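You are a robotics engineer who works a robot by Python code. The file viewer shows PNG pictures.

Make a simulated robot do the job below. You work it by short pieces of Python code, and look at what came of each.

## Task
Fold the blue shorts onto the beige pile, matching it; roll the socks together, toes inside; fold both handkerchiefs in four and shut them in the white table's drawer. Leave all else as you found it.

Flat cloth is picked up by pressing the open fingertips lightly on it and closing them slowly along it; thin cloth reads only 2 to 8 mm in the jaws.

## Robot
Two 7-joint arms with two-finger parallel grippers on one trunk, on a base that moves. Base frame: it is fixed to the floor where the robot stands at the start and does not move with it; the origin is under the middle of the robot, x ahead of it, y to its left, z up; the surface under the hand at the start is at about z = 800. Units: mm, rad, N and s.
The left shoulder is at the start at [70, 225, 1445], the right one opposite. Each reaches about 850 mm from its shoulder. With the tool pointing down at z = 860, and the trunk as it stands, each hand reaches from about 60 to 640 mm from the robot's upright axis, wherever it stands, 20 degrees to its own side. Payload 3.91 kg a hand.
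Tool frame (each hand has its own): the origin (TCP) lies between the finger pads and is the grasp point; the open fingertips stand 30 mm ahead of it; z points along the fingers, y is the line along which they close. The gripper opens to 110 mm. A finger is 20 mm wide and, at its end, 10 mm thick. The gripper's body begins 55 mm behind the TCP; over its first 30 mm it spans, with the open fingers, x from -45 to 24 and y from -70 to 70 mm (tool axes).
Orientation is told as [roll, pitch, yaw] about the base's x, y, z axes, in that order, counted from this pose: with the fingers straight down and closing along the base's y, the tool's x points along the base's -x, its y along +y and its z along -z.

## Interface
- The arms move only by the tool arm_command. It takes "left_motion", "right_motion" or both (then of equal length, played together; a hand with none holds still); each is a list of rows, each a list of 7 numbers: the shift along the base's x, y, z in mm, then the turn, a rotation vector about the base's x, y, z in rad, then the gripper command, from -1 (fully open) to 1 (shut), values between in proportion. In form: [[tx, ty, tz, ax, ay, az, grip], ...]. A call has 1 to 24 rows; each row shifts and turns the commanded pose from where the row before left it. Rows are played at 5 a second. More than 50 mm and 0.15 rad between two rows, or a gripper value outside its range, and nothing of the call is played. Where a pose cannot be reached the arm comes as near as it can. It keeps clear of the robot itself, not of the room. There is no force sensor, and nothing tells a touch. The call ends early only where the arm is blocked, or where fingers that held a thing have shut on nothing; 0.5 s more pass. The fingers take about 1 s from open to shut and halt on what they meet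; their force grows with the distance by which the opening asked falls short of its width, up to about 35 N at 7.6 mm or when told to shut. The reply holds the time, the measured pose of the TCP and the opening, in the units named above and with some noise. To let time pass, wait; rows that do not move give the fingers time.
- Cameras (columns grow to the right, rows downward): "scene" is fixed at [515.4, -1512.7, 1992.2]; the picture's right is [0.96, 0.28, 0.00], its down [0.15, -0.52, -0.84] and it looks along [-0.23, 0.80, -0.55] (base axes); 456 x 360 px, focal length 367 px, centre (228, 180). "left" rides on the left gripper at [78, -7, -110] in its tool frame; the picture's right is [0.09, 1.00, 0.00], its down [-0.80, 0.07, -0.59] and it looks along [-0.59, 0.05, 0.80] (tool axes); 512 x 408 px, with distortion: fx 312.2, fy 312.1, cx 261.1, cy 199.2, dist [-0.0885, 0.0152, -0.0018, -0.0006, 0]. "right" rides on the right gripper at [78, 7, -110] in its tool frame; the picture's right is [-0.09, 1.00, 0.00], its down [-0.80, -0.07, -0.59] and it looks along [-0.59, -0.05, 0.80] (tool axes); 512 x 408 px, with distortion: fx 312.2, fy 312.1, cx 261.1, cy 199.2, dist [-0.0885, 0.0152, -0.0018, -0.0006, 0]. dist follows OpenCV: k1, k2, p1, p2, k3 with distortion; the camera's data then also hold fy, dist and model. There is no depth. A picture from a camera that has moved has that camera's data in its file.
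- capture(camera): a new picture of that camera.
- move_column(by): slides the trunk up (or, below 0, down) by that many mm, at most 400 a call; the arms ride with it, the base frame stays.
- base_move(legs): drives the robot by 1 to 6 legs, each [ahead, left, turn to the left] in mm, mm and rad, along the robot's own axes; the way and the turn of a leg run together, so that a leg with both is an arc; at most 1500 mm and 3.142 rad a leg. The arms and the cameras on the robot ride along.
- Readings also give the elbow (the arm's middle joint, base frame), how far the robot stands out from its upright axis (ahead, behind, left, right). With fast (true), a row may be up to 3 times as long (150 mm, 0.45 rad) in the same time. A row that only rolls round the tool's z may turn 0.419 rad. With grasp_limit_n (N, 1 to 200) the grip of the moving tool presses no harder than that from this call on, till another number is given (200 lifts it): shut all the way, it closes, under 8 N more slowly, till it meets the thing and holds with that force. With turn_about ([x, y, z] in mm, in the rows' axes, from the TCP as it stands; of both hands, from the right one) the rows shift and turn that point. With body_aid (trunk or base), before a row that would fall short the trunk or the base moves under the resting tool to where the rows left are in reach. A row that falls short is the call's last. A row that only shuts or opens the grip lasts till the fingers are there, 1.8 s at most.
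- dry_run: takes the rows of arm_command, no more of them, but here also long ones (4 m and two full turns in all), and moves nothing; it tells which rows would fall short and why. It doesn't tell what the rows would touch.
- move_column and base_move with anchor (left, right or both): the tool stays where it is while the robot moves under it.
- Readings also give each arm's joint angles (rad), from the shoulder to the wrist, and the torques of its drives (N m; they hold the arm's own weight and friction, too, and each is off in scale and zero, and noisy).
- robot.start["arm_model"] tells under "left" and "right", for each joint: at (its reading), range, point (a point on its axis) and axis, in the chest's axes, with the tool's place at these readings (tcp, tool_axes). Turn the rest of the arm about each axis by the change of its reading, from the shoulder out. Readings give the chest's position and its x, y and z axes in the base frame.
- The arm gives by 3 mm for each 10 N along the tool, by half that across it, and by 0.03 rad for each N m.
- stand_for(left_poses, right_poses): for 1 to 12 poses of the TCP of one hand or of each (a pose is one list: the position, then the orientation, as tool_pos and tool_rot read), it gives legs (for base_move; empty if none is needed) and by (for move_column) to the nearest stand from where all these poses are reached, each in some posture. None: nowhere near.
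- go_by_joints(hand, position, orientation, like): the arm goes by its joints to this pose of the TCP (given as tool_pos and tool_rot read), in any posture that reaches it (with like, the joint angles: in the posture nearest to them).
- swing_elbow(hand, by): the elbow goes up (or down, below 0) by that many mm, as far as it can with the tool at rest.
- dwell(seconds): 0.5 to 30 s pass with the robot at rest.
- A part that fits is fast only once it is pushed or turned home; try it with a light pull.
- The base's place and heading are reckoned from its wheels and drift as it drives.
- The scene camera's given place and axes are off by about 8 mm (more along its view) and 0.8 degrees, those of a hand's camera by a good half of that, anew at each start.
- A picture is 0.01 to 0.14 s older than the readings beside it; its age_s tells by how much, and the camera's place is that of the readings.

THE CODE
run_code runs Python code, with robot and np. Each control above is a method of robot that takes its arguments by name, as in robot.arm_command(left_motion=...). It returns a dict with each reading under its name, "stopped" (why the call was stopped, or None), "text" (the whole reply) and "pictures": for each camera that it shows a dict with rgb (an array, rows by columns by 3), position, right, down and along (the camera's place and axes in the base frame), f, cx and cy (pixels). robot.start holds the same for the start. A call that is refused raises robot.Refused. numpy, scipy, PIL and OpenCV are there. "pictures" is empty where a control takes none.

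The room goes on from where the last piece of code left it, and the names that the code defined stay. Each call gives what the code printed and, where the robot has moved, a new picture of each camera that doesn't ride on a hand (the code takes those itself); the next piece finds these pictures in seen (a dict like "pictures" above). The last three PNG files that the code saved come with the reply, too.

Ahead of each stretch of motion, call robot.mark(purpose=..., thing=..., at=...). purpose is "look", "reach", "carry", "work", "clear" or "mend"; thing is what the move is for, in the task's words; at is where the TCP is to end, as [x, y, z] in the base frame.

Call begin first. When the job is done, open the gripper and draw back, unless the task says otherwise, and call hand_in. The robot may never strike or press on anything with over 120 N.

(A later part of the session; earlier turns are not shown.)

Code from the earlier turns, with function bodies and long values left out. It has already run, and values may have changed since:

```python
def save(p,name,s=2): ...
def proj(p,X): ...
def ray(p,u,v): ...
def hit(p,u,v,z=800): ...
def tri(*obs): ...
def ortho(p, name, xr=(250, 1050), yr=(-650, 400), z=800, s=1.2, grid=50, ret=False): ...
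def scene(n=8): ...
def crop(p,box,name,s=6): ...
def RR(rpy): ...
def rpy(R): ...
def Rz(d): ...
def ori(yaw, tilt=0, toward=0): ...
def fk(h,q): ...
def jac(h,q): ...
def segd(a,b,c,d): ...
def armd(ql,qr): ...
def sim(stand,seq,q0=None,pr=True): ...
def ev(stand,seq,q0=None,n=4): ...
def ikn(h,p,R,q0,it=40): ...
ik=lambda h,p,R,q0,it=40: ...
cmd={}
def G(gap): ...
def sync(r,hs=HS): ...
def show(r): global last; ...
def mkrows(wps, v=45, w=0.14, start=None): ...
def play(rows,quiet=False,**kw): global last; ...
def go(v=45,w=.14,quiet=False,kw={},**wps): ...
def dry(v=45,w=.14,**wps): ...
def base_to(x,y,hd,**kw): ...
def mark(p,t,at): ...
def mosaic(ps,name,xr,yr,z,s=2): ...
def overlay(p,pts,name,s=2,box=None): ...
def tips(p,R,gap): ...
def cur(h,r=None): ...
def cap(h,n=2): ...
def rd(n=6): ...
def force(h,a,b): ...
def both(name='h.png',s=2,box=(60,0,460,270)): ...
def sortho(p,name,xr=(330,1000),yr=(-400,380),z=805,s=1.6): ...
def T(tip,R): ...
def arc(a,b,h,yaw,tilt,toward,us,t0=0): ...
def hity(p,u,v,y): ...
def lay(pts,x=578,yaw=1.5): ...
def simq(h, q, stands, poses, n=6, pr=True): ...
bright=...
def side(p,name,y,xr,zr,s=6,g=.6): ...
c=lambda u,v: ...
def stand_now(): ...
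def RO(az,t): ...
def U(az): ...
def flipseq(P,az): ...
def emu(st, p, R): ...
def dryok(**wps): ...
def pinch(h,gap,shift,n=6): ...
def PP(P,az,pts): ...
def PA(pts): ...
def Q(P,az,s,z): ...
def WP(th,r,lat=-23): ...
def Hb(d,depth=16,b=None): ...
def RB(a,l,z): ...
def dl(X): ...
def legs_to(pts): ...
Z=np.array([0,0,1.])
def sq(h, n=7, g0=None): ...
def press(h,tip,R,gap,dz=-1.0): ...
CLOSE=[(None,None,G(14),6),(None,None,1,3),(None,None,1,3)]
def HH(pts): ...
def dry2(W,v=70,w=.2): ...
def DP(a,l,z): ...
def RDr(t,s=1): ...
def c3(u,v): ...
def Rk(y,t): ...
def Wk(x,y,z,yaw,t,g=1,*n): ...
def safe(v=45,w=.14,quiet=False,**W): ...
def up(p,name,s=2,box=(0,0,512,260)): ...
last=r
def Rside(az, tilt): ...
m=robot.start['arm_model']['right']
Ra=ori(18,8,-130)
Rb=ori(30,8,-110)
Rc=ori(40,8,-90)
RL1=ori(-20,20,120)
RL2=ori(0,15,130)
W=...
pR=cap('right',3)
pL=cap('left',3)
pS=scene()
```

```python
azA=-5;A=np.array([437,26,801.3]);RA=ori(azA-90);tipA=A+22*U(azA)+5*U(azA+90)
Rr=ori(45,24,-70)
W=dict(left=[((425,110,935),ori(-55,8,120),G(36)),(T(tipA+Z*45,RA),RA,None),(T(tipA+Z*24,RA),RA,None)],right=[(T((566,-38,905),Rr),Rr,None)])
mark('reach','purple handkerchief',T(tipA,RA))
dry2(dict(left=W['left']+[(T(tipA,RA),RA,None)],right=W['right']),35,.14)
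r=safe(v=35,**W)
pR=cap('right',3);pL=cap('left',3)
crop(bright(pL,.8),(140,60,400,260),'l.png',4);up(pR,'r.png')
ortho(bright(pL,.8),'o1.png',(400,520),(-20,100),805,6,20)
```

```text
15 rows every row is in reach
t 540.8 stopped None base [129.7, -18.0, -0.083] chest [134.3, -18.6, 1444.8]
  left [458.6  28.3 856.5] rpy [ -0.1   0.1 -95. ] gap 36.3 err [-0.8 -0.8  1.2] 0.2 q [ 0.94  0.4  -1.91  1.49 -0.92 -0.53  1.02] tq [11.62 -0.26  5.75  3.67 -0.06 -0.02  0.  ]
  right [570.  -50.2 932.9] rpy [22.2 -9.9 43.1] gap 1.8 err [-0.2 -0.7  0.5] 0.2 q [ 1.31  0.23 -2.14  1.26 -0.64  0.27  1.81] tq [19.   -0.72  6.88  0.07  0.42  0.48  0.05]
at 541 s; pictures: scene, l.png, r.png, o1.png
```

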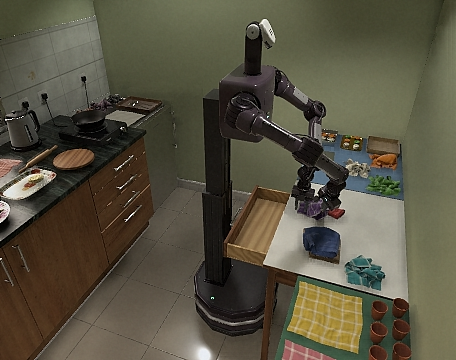

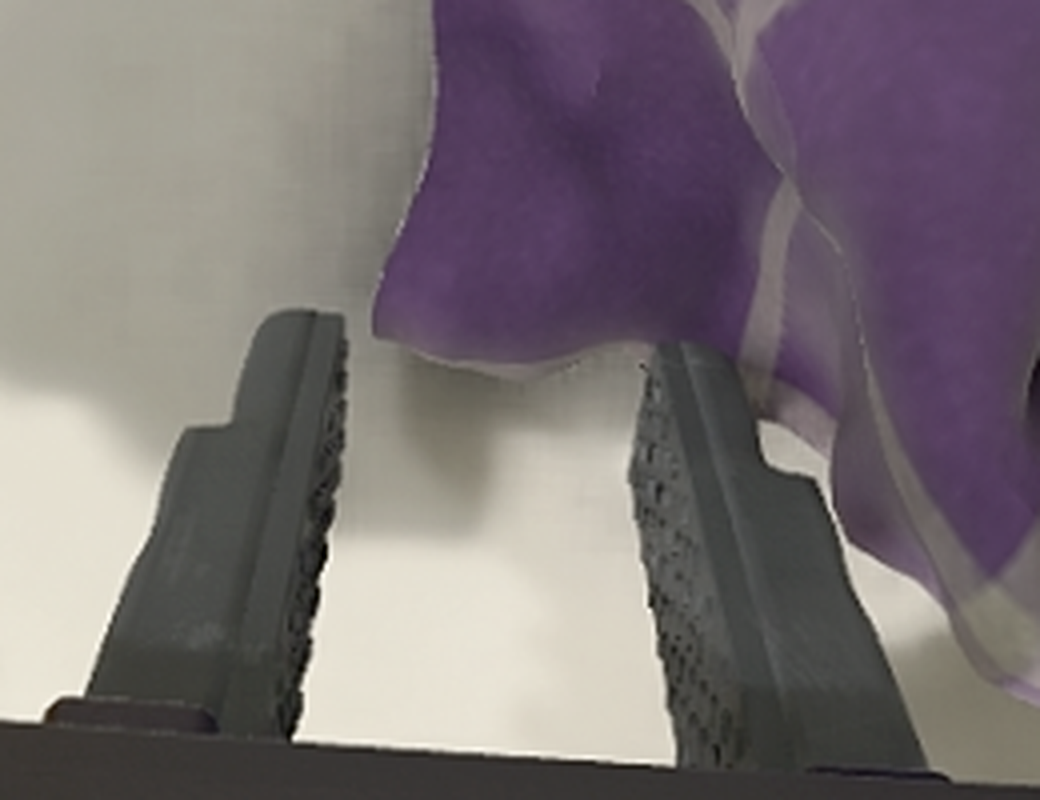

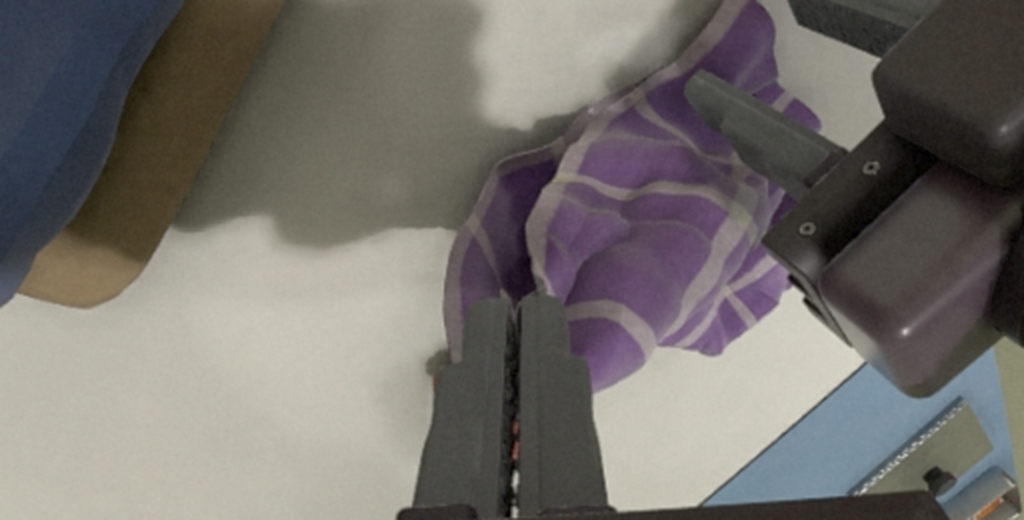

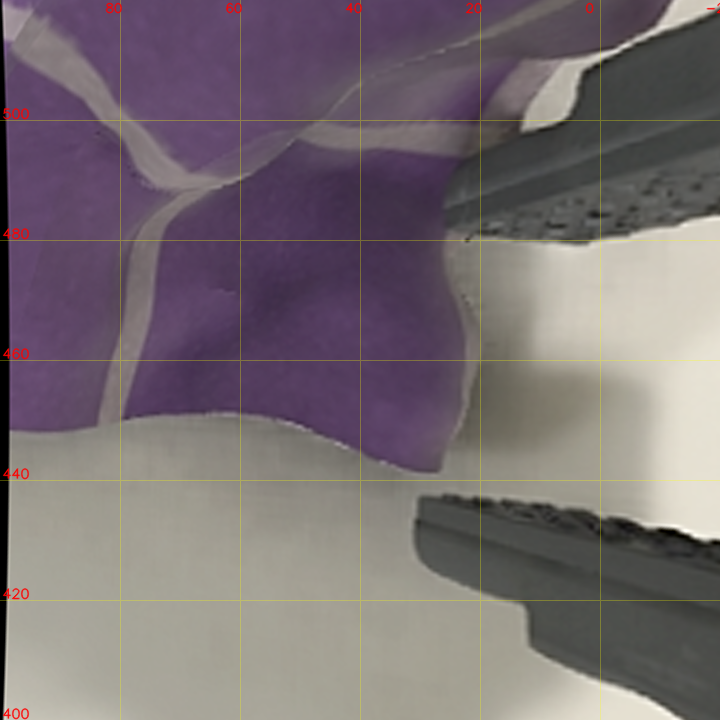

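```python
RA=ori(-97);tipA=np.array([466.5,30,801.0])
r=go(v=25,quiet=True,left=[(T(tipA+Z*15,RA),RA,None)])
r=press('left',tipA,RA,36)
pL=cap('left',3);crop(bright(pL,.8),(140,60,400,260),'l.png',4)
```

```text
t 542.9 stopped None base [129.7, -18.0, -0.083] chest [133.7, -18.7, 1444.6]
  left [466.3  29.3 831.9] rpy [ -0.1   0.1 -97. ] gap 36.3 err [-1.5 -0.8  3.4] 0.2 q [ 0.93  0.35 -1.95  1.39 -0.85 -0.49  0.93] tq [10.26 -0.77  4.56  1.68  0.37 -0.1  -0.05]
  right [570.3 -50.2 933.6] rpy [22.1 -9.9 43.1] gap 1.8 err [ 0.1 -0.7  1.2] 0.1 q [ 1.31  0.23 -2.14  1.26 -0.64  0.27  1.81] tq [17.73 -0.7   6.44  0.02  0.52  0.47 -0.03]
[ 1.99 -1.95 -9.2 ]
at 543 s; pictures: scene, l.png
```

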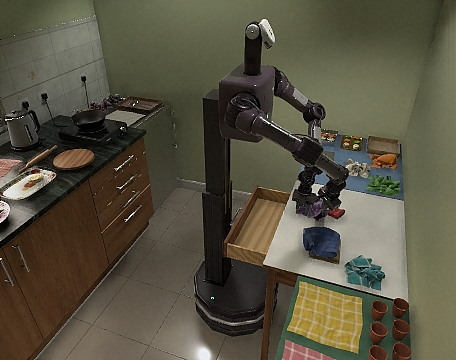

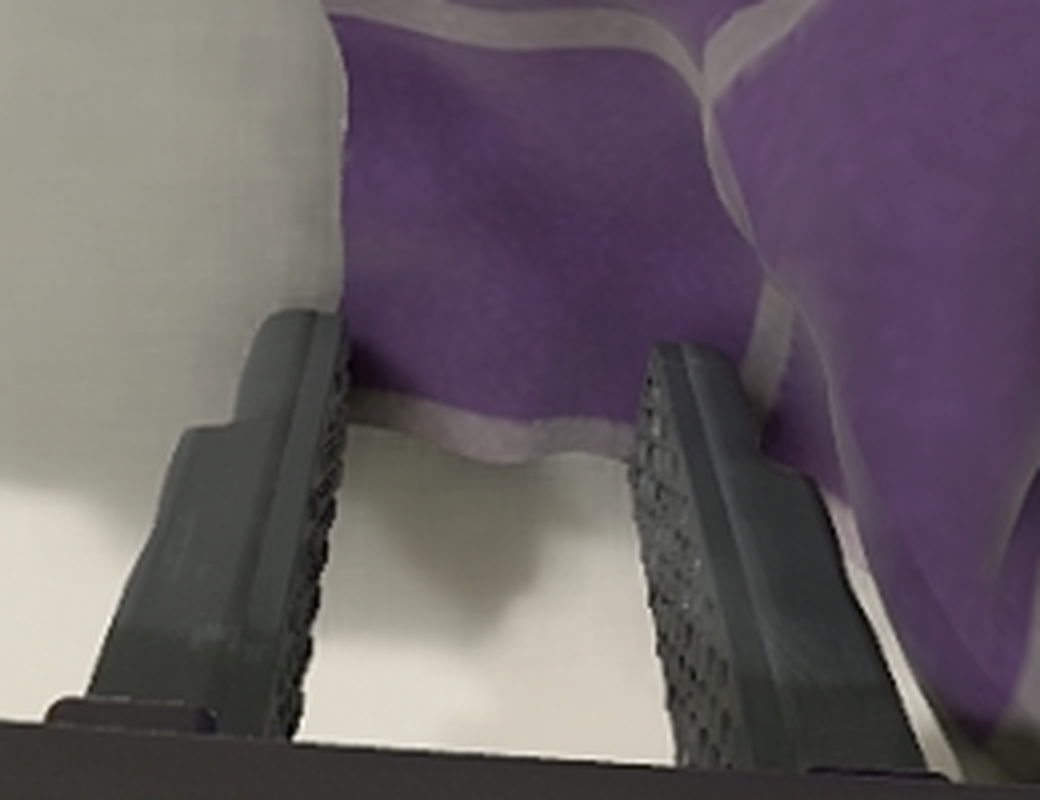

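```python
r=go(left=[(cmd['left'][0]+Z*1.0,None,G(14),6)]+CLOSE[1:])
pR=cap('right',3);pL=cap('left',3);crop(bright(pL,.8),(140,60,400,260),'l.png',4);up(pR,'r.png')
```

```text
t 552.7 stopped None base [129.7, -17.9, -0.083] chest [134.2, -18.6, 1444.4]
  left [466.4  29.9 832. ] rpy [ -0.1   0.  -97.1] gap 1.8 err [-1.4 -0.2  2.5] 0.2 q [ 0.93  0.36 -1.95  1.39 -0.85 -0.49  0.93] tq [11.   -0.98  5.13  2.93  0.    0.    0.02]
  right [570.5 -50.  933.2] rpy [22.2 -9.9 43.1] gap 1.8 err [ 0.3 -0.5  0.8] 0.2 q [ 1.31  0.23 -2.14  1.26 -0.64  0.27  1.81] tq [18.64 -0.04  6.6   0.11  0.51  0.33  0.  ]
at 553 s; pictures: scene, l.png, r.png
```

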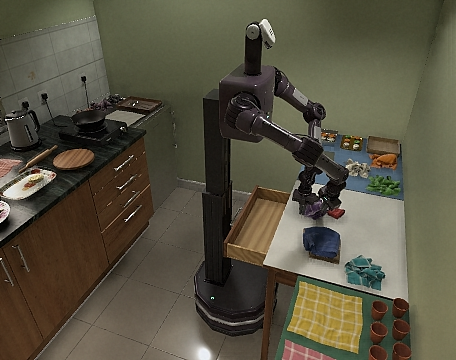

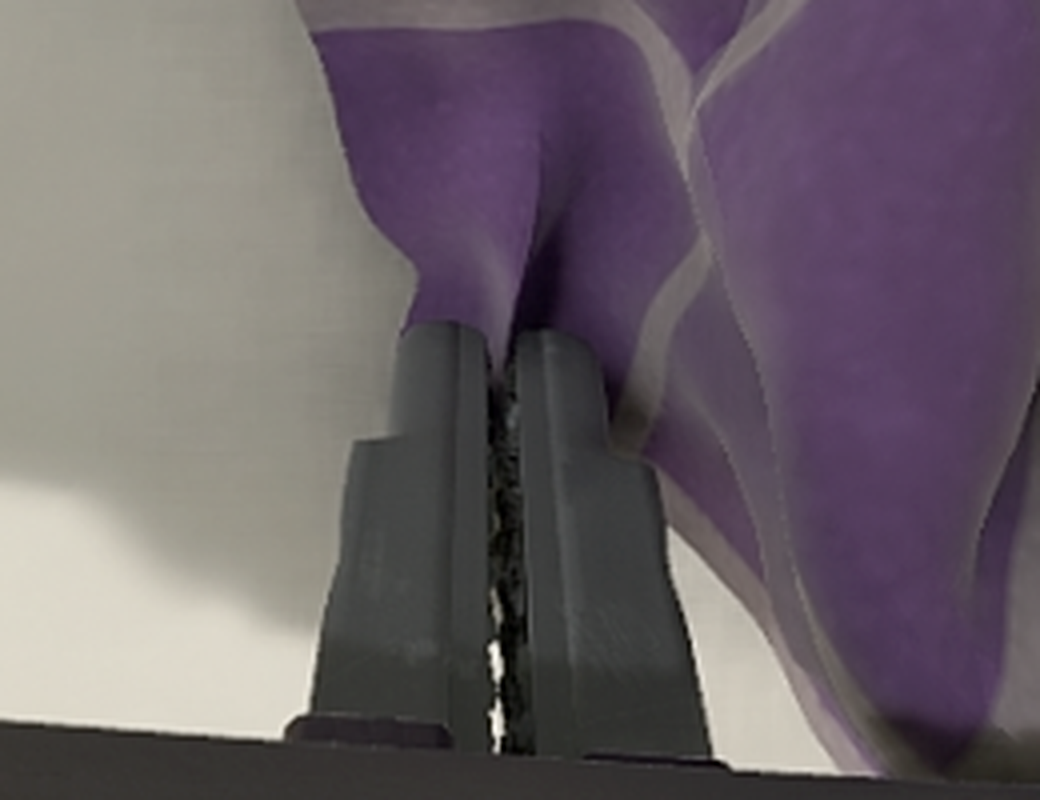

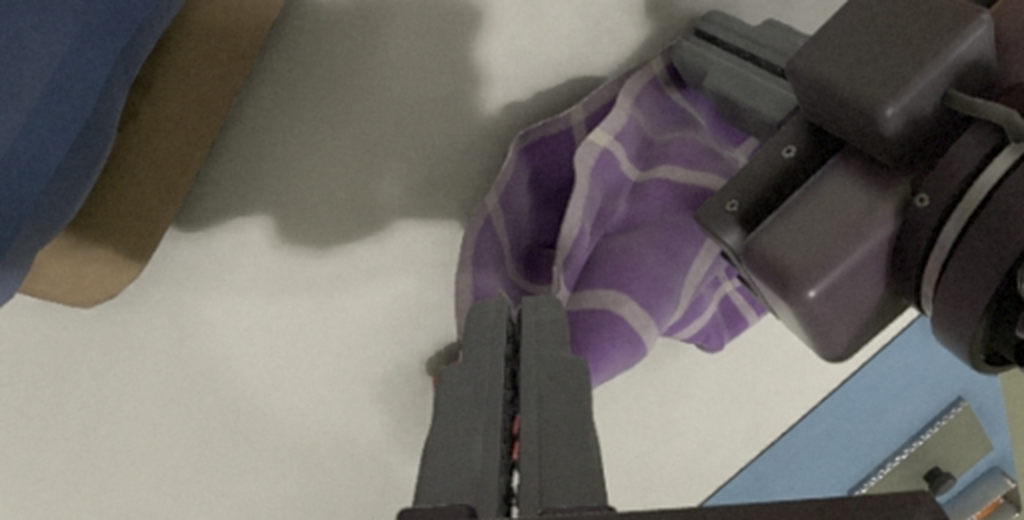

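```python
F180=np.diag([-1.,-1,1])
def HH2(pts):
    W=HH(pts);W['left']=[(w[0],w[1]@F180)+tuple(w[2:]) for w in W['left']];return W
W=HH2([(505,8,930,38,76,16,0),(505,15,1005,15,78,18,6),(490,22,1060,-4,79,18,14)])
R1=ori(-108,8,150);R2=ori(44,22,-70)
W['left']=[(T((462,42,850),R1),R1,None)]+W['left'];W['right']=[(T((562,-46,912),R2),R2,None)]+W['right']
mark('work','purple handkerchief',(490,22,1090))
r=safe(v=30,w=.11,**W)
pR=cap('right',3);pL=cap('left',3);pS=scene()
up(pR,'r.png');up(pL,'l.png');crop(pS,(270,130,370,230),'s.png',8)
```

```text
t 556.9 stopped None base [129.7, -17.9, -0.083] chest [133.3, -17.7, 1444.0]
  left [ 488.1  111.2 1089.1] rpy [  18.3   13.1 -179.5] gap 2.0 err [-0.8  0.9  1.4] 0.3 q [ 1.6   1.18 -2.1   2.35 -0.77 -0.41 -0.56] tq [ 8.28 -0.52  6.32  2.26  0.81 -0.06  0.01]
  right [ 477.4  -64.9 1089. ] rpy [ 18.8 -12.8  -8.4] gap 1.8 err [0.8 0.4 1.3] 0.6 q [ 1.45  0.6  -1.88  2.19 -0.95 -0.52  3.02] tq [13.88  0.68  6.93  1.87  0.74 -0.1   0.  ]
at 558 s; pictures: scene, r.png, l.png, s.png
```

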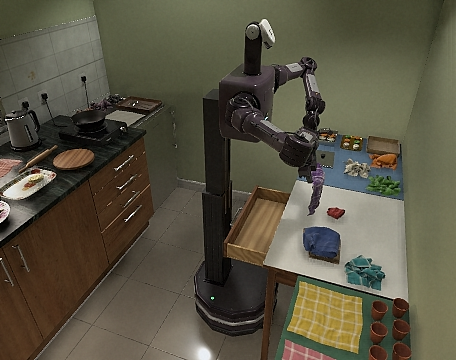

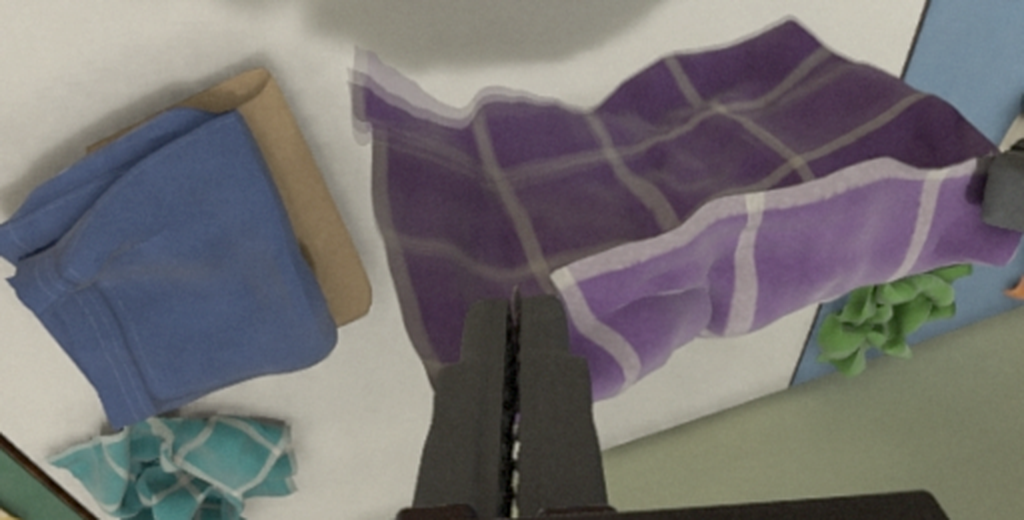

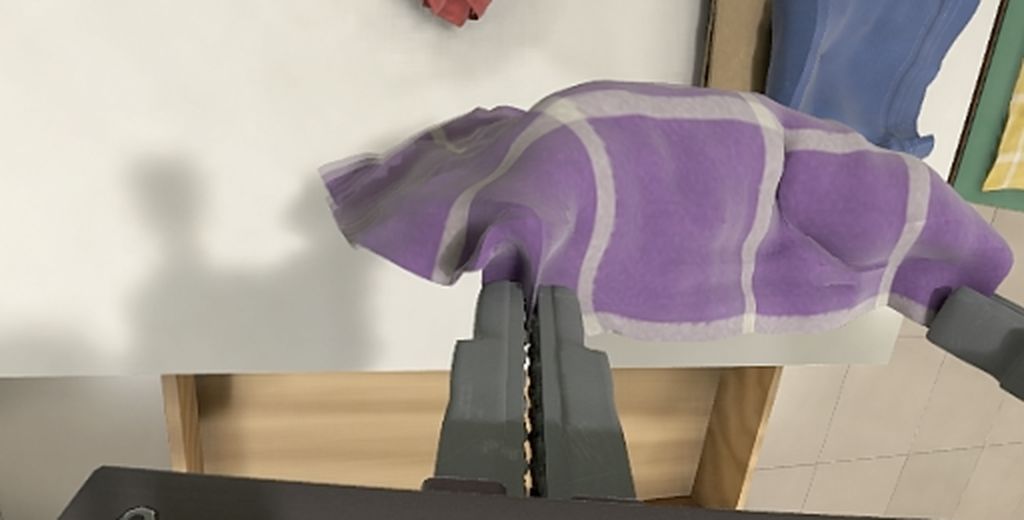

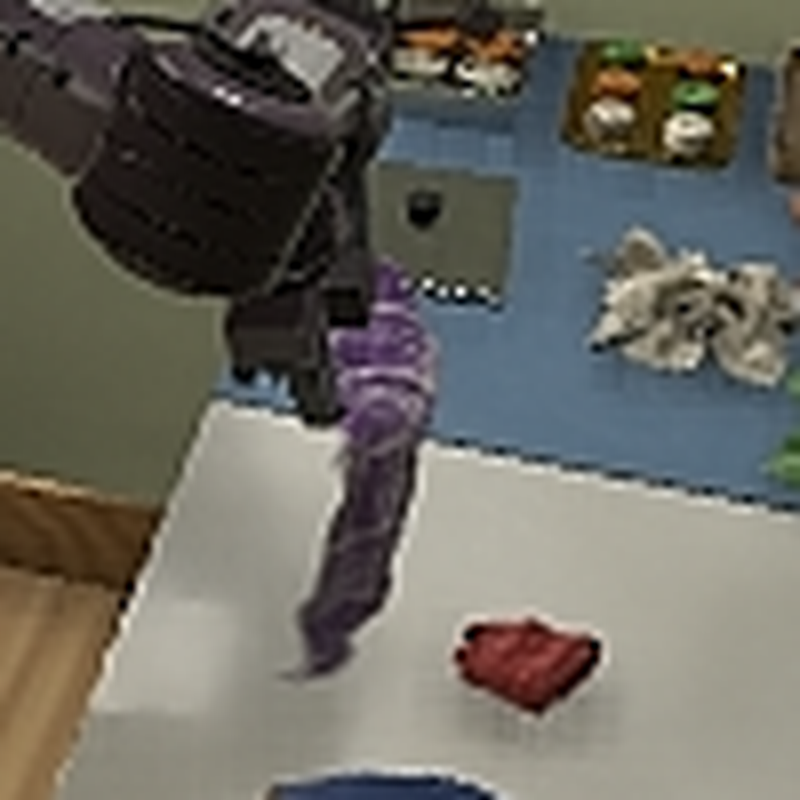

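```python
pR=cap('right',1);pL=cap('left',1);pS=scene(1)
up(pR,'r.png');crop(pS,(270,130,370,230),'s.png',8)
for b in (14,6,0):
  for out in (18,24):
    W=HH2([(420,30,1045,-4,79,out,12),(360,36,1015,-4,79,out,b),(378,35,990,-4,79,out,b),(440,31,930,-4,79,out,8),(515,25,885,-4,79,18,8),(478,28,874,-4,79,18,6),(445,31,850,-4,79,18,4)])
    print(b,out,end=' ');dry2(W,40,.14)
```

```text
14 18 14 rows every row is in reach
14 24 14 rows every row is in reach
6 18 14 rows every row is in reach
6 24 14 rows every row is in reach
0 18 14 rows every row is in reach
0 24 14 rows every row is in reach
at 559 s; pictures: scene, r.png, s.png
```

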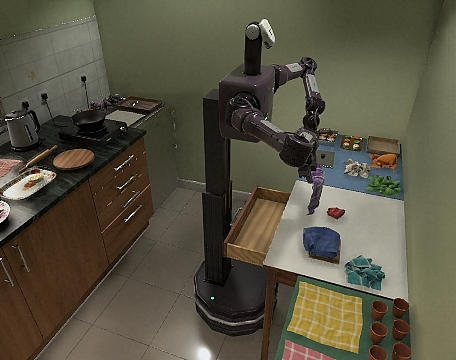

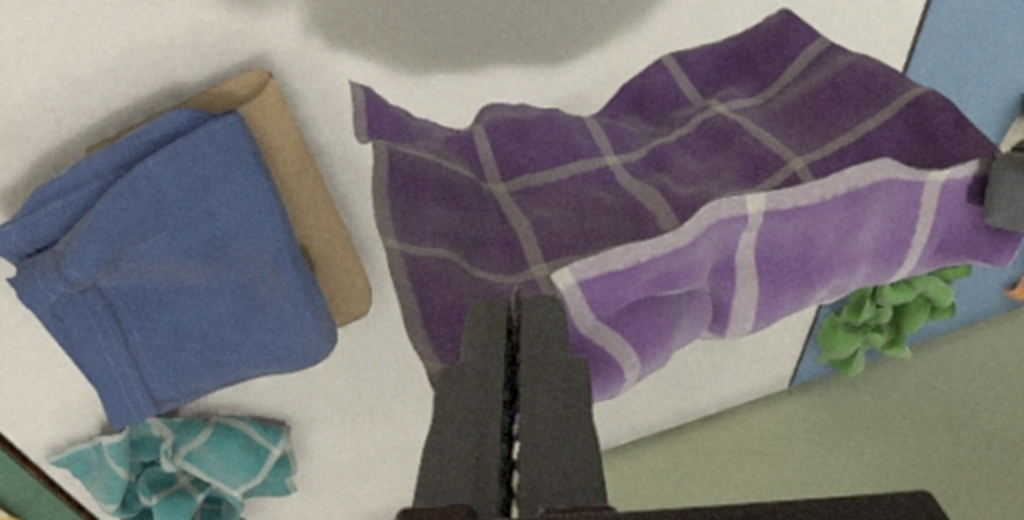

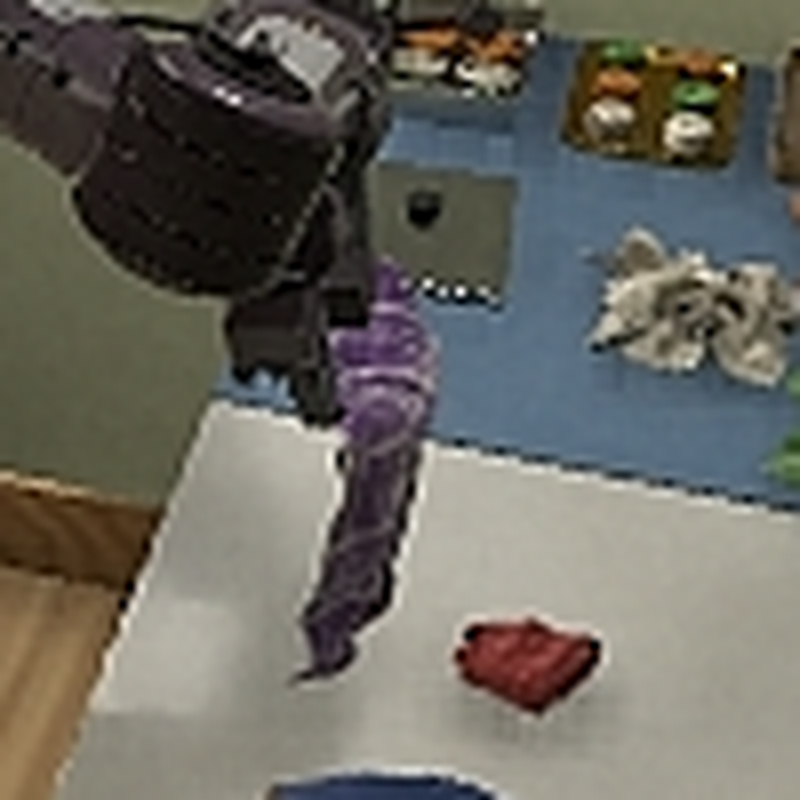

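```python
W=HH2([(425,29,1042,-4,79,18,12),(372,34,1010,-4,79,18,8,None,3),(388,33,986,-4,79,18,8,None,2),(445,30,930,-4,79,18,8),(515,25,885,-4,79,18,8),(485,27,874,-4,79,18,6,None,2)])
mark('work','purple handkerchief',(485,27,900))
r=safe(v=24,**W)
pR=cap('right',2);pL=cap('left',2);pS=scene(4)
up(pR,'r.png');up(pL,'l.png');crop(pS,(270,150,370,250),'s.png',8)
```

```text
t 563.3 stopped None base [129.7, -18.0, -0.083] chest [134.1, -18.1, 1445.5]
  left [487.  115.8 903.9] rpy [ 18.1   5.8 178. ] gap 2.0 err [-1.   0.6  1.5] 0.2 q [ 1.12  0.89 -2.11  1.81 -0.41 -0.3  -0.87] tq [10.44  2.21  5.43  3.55  0.53  0.04 -0.03]
  right [476.3 -61.4 903.8] rpy [18.5 -5.4 -6. ] gap 1.8 err [ 0.6 -0.6  1.4] 0.5 q [ 0.95  0.52 -1.86  1.66 -0.62 -0.47  2.43] tq [13.58 -0.02  6.36  4.32  0.48  0.07  0.04]
at 563 s; pictures: scene, r.png, l.png, s.png
```

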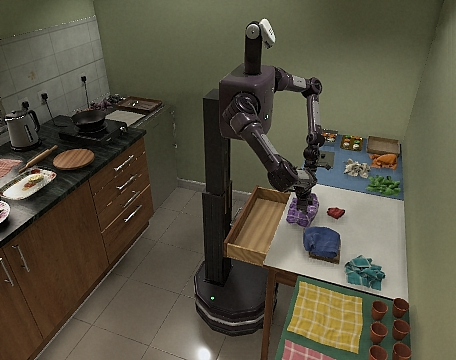

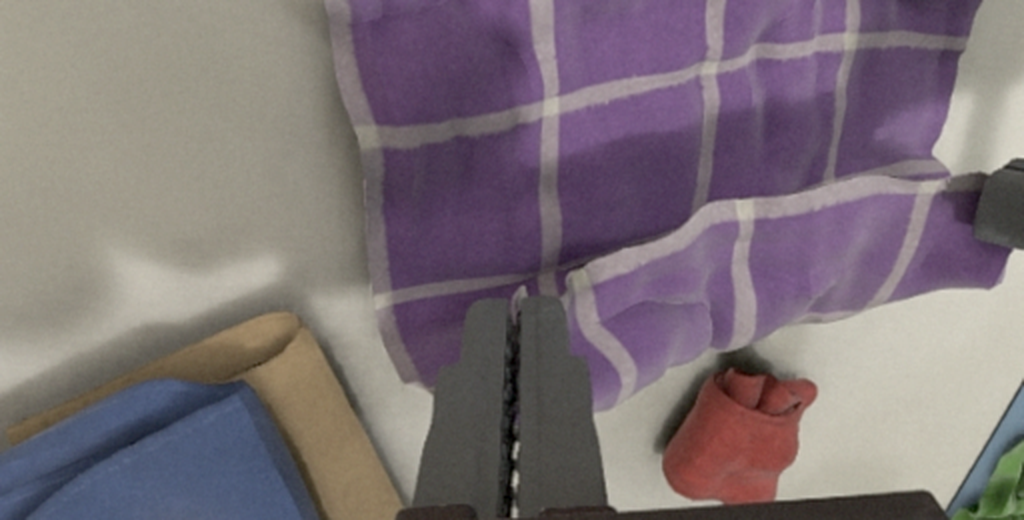

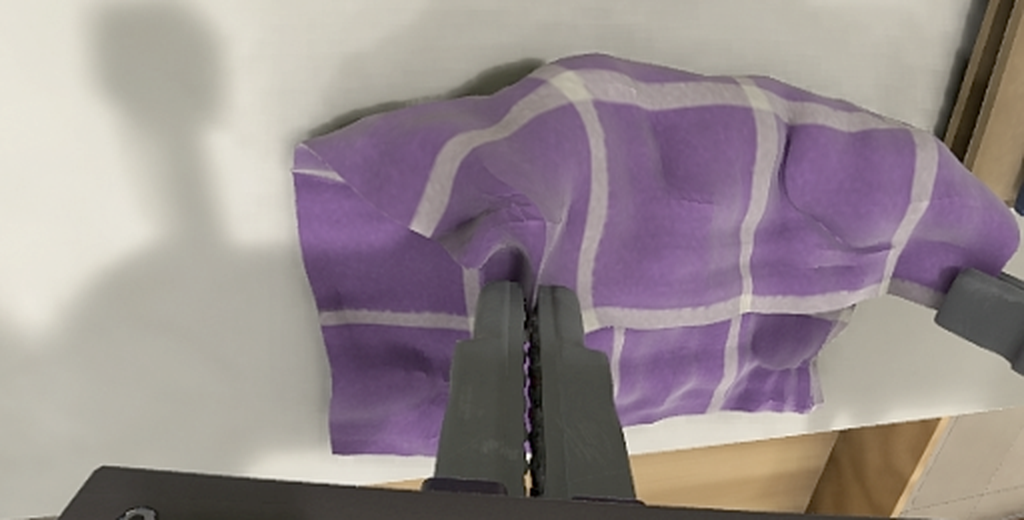

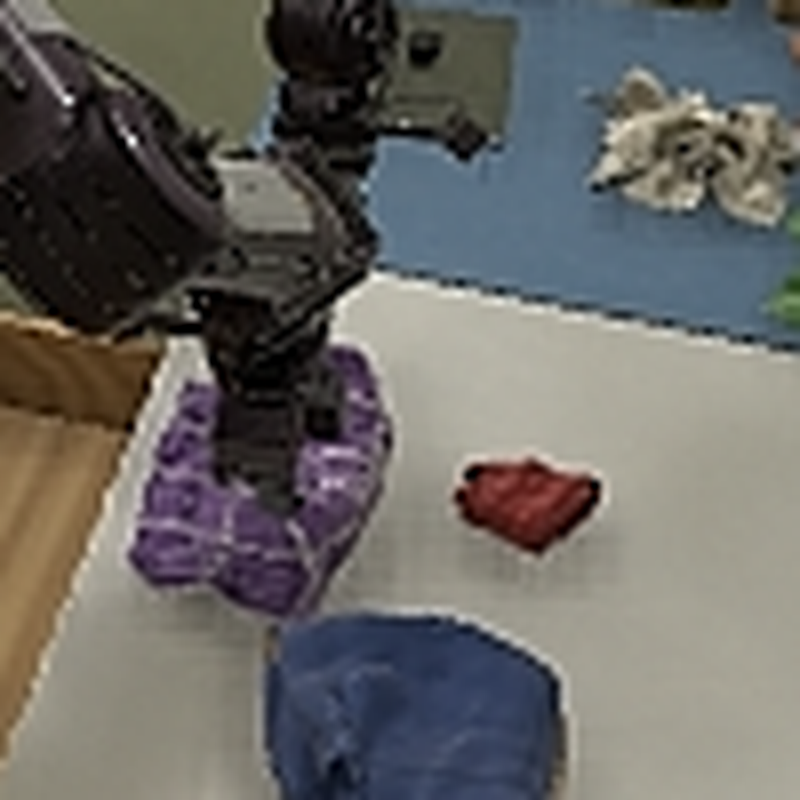

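```python
ortho(bright(pL,.8),'o1.png',(350,570),(-120,200),803,3.2,20)
ortho(bright(pR,.8),'o2.png',(350,570),(-120,200),803,3.2,20)
for uv in [(166,226.5),(161,159),(147,86),(405,206),(355,206),(310,211)]: print(uv,hit(pL,*uv,803).round(1),hit(pL,*uv,810).round(1))
for uv in [(179,69),(187,151),(484,22)]: print(uv,hit(pR,*uv,803).round(1))
```

```text
(166, 226.5) [406.4 161.5 803. ] [411.4 161.3 810. ]
(161, 159) [464.4 157.1 803. ] [467.4 157.1 810. ]
(147, 86) [514.3 159.1 803. ] [515.7 158.9 810. ]
(405, 206) [381.  -80.9 803. ] [386.8 -73.1 810. ]
(355, 206) [393.3 -15.2 803. ] [398.7  -9.5 810. ]
(310, 211) [397.   34.1 803. ] [402.3  38.2 810. ]
(179, 69) [445.9 -73.8 803. ]
(187, 151) [501.7 -86.7 803. ]
(484, 22) [469.5 167.4 803. ]
at 563 s; pictures: o1.png, o2.png
```

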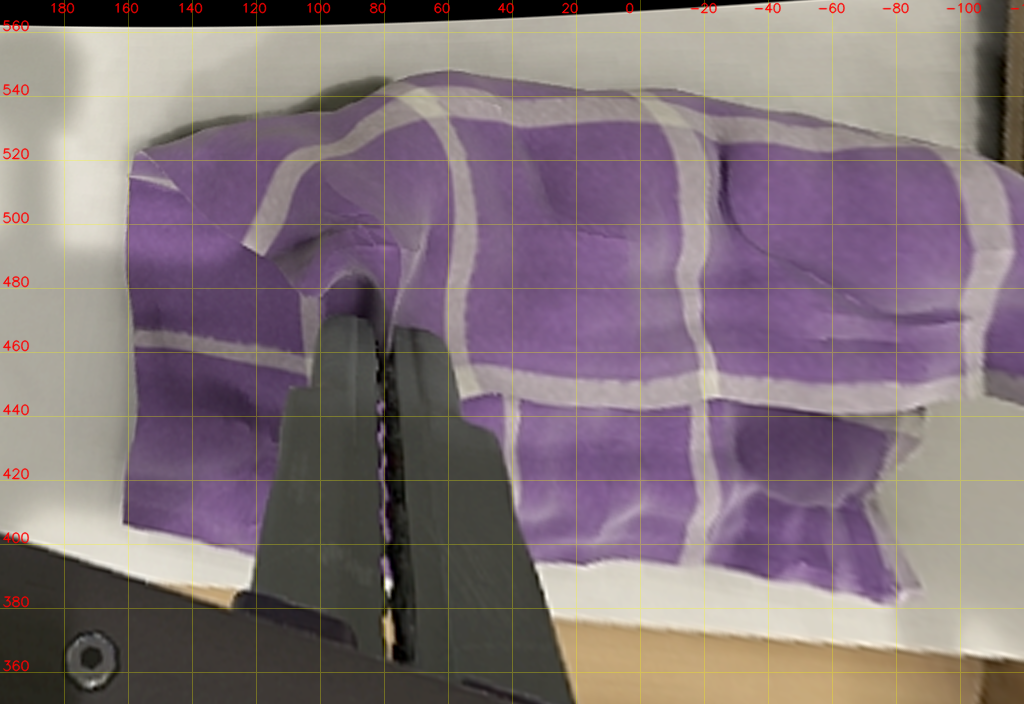

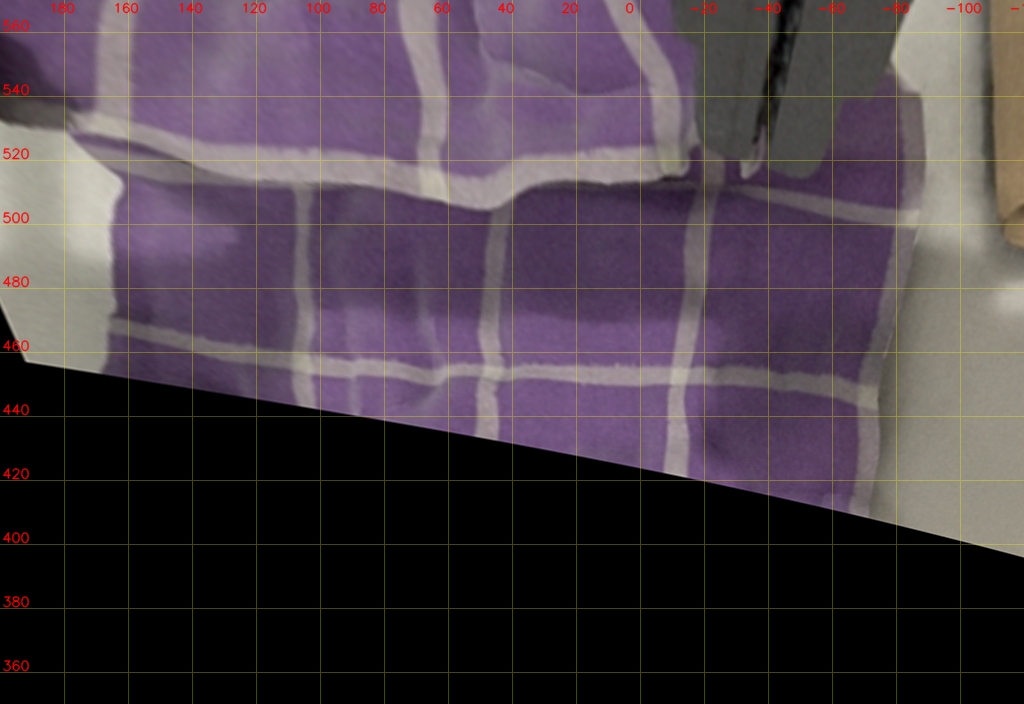

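```python
W=HH2([(452,38,858,-4.7,79,15,5),(418,43,828,-4.9,79,11,3),(405,44.5,810,-4.9,79,8,0,None,2)])
mark('work','purple handkerchief',(405,44.5,838))
r=safe(v=20,**W)
pR=cap('right',2);pL=cap('left',2);pS=scene(4)
up(pR,'r.png');up(pL,'l.png');crop(pS,(270,150,370,250),'s.png',8)
```

```text
t 565.9 stopped None base [129.7, -17.9, -0.083] chest [133.0, -17.7, 1443.9]
  left [411.7 127.6 841.5] rpy [  8.1   0.  175.1] gap 2.0 err [-0.4  0.2  1.8] 0.1 q [ 0.99  0.74 -2.17  1.72 -0.48 -0.44 -0.8 ] tq [ 8.74  2.06  4.11  3.75  0.23 -0.01 -0.06]
  right [398.9 -39.3 840.4] rpy [ 8.1  0.  -5.2] gap 1.8 err [ 1.  -0.9  0.7] 0.3 q [ 0.81  0.31 -1.9   1.49 -0.75 -0.6   2.56] tq [11.01 -1.1   4.83  4.5   0.28  0.17 -0.06]
at 566 s; pictures: scene, r.png, l.png, s.png
```

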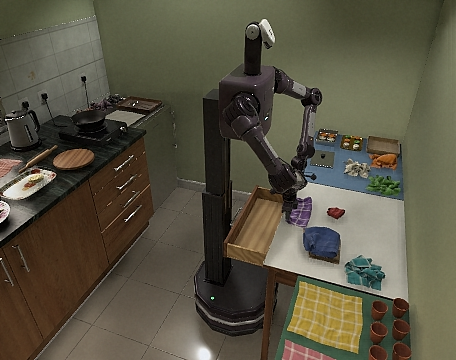

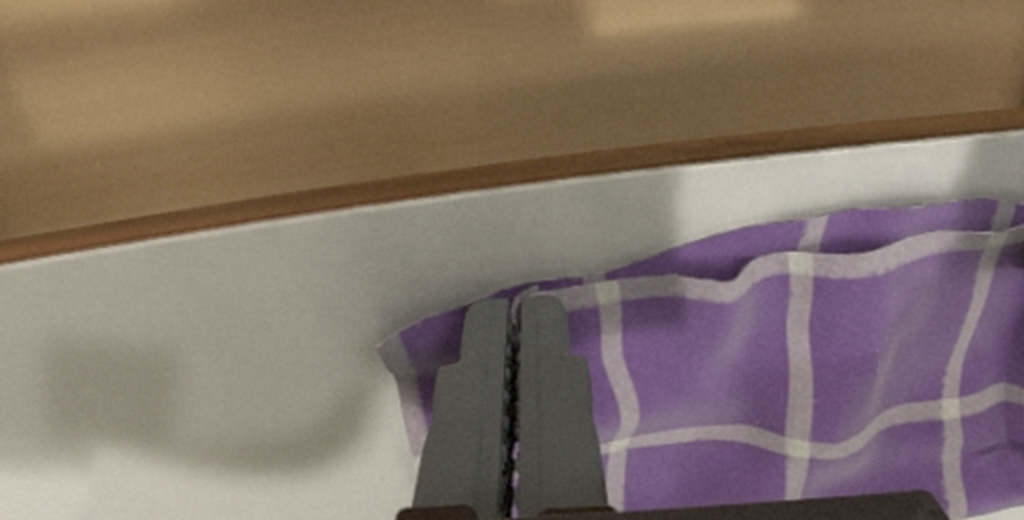

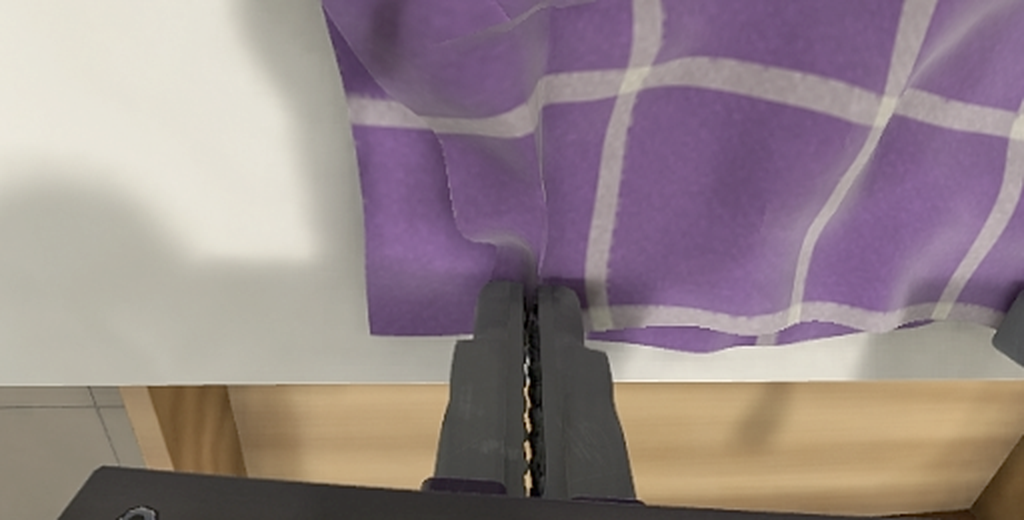

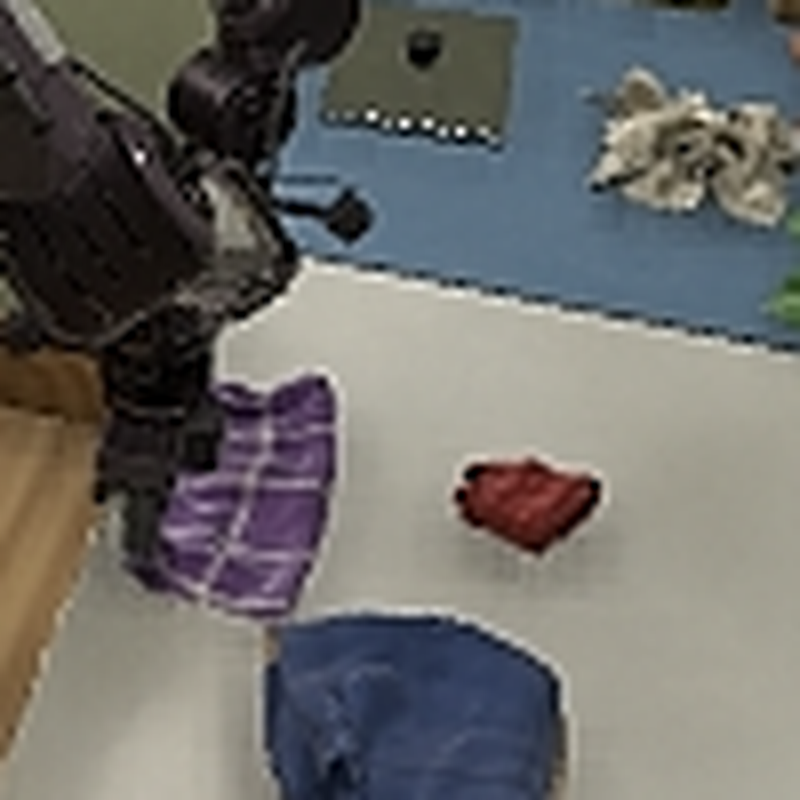

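```python
W=HH2([(403,44.5,804.5,-4.9,79,3,0,None,2),(403,44.5,803.8,-4.9,98,0,0,40,7),(403,44.5,803.8,-4.9,98,0,0,40,2),(405,44.5,835,-4.9,100,0,0,40,2)])
RLp=ori(-150,15,100)
W['left']+=[((440,240,930),RLp,G(40))];R5=ori(-5,0,0)
W['right']+=[((425,-15,935),R5,G(80))]
mark('clear','purple handkerchief',(425,-15,935))
r=safe(v=35,**W)
pR=cap('right',2);pL=cap('left',2);pS=scene(4)
up(pR,'r.png');up(pL,'l.png');crop(pS,(270,150,370,250),'s.png',8)
```

```text
t 570.1 stopped None base [129.7, -18.0, -0.083] chest [132.2, -15.2, 1445.0]
  left [438.5 241.5 931.6] rpy [  14.3   -5.  -150.7] gap 39.8 err [-1.5  1.5  1.6] 0.2 q [ 1.09  1.31 -2.07  1.96 -0.5  -0.23 -0.56] tq [6.72 3.81 5.25 2.73 0.29 0.22 0.01]
  right [424.7 -15.5 936.3] rpy [ 0.1  0.  -5.1] gap 79.6 err [-0.3 -0.5  1.3] 0.2 q [ 0.92  0.18 -1.72  1.58 -1.28 -0.64  2.92] tq [13.63 -2.05  6.6   3.89 -0.01  0.13 -0.05]
at 570 s; pictures: scene, r.png, l.png, s.png
```

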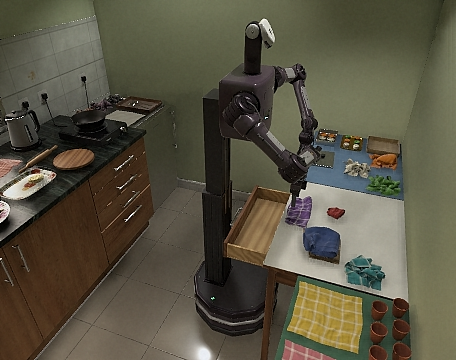

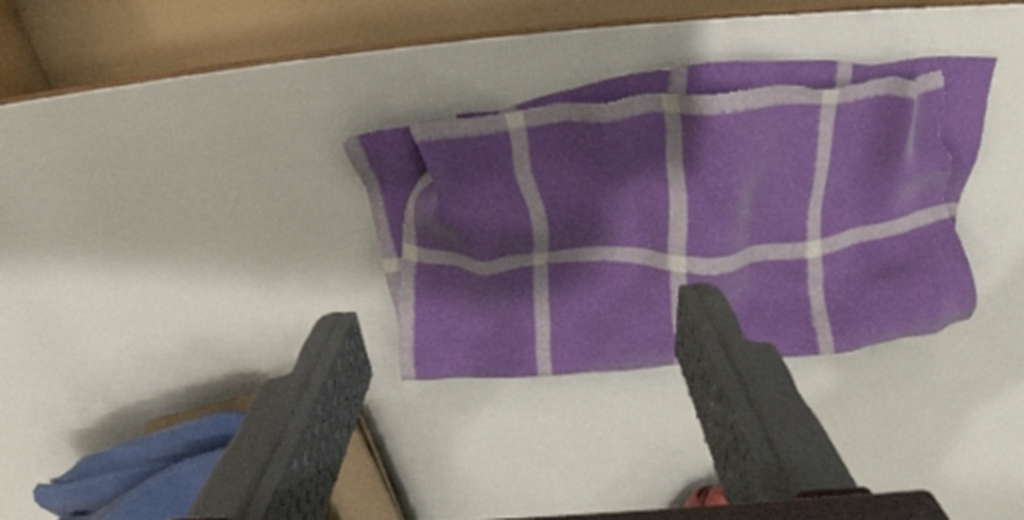

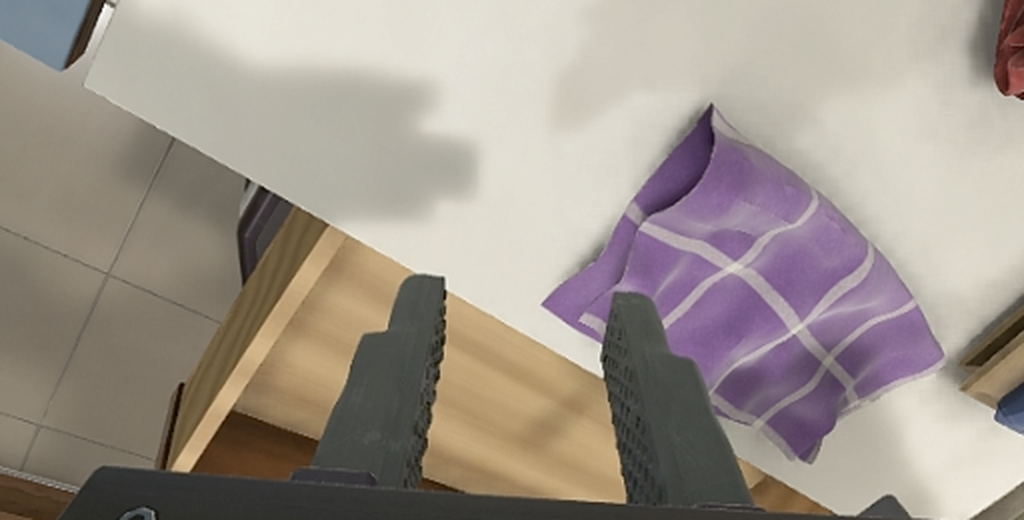

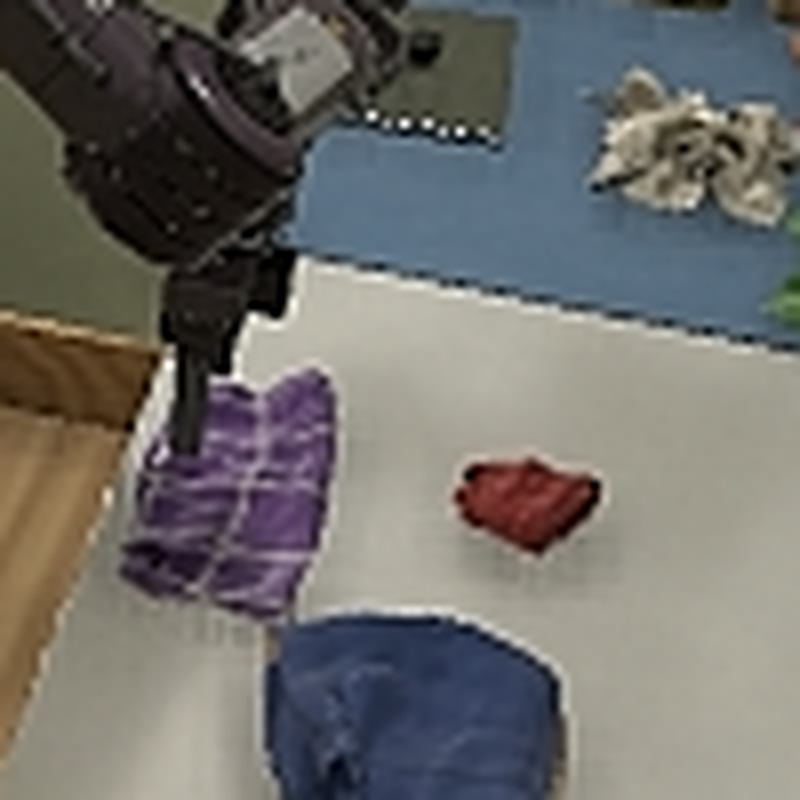

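```python
ortho(bright(pR,.8),'o1.png',(350,570),(-120,200),804,3.2,20)
ortho(bright(pL,.8),'o2.png',(350,570),(-120,200),804,3.2,20)
pts={'C':(172,70),'B':(498,29),'cr':(201,189),'cl':(488,157),'mid_near':(339,35),'mid':(339,132),'mid_far':(338,181)}
for k,uv in pts.items(): print(k,hit(pR,*uv,804).round(1))
R5=ori(-5);Rd=RDr(30,-1);Rd0=RDr(8,-1)
dry2(dict(right=[(T((455,38,801),R5),R5,None),(T((440,30,950),R5),R5,None),(T(DP(262,15,850),Rd0),Rd0,None),(T(DP(262,-10,770),Rd0),Rd0,None),(T(DP(262,-60,720),Rd),Rd,None),(T(DP(262,-112,694),Rd),Rd,None)]),50,.2)
```

```text
C [390.3 -75.2 804. ]
B [400.7 163.7 804. ]
cr [497.7 -84.5 804. ]
cl [510.  180.5 804. ]
mid_near [388.3  48.  804. ]
mid [462.9  44.7 804. ]
mid_far [511.7  42.  804. ]
17 rows every row is in reach
at 570 s; pictures: scene, o1.png, o2.png
```

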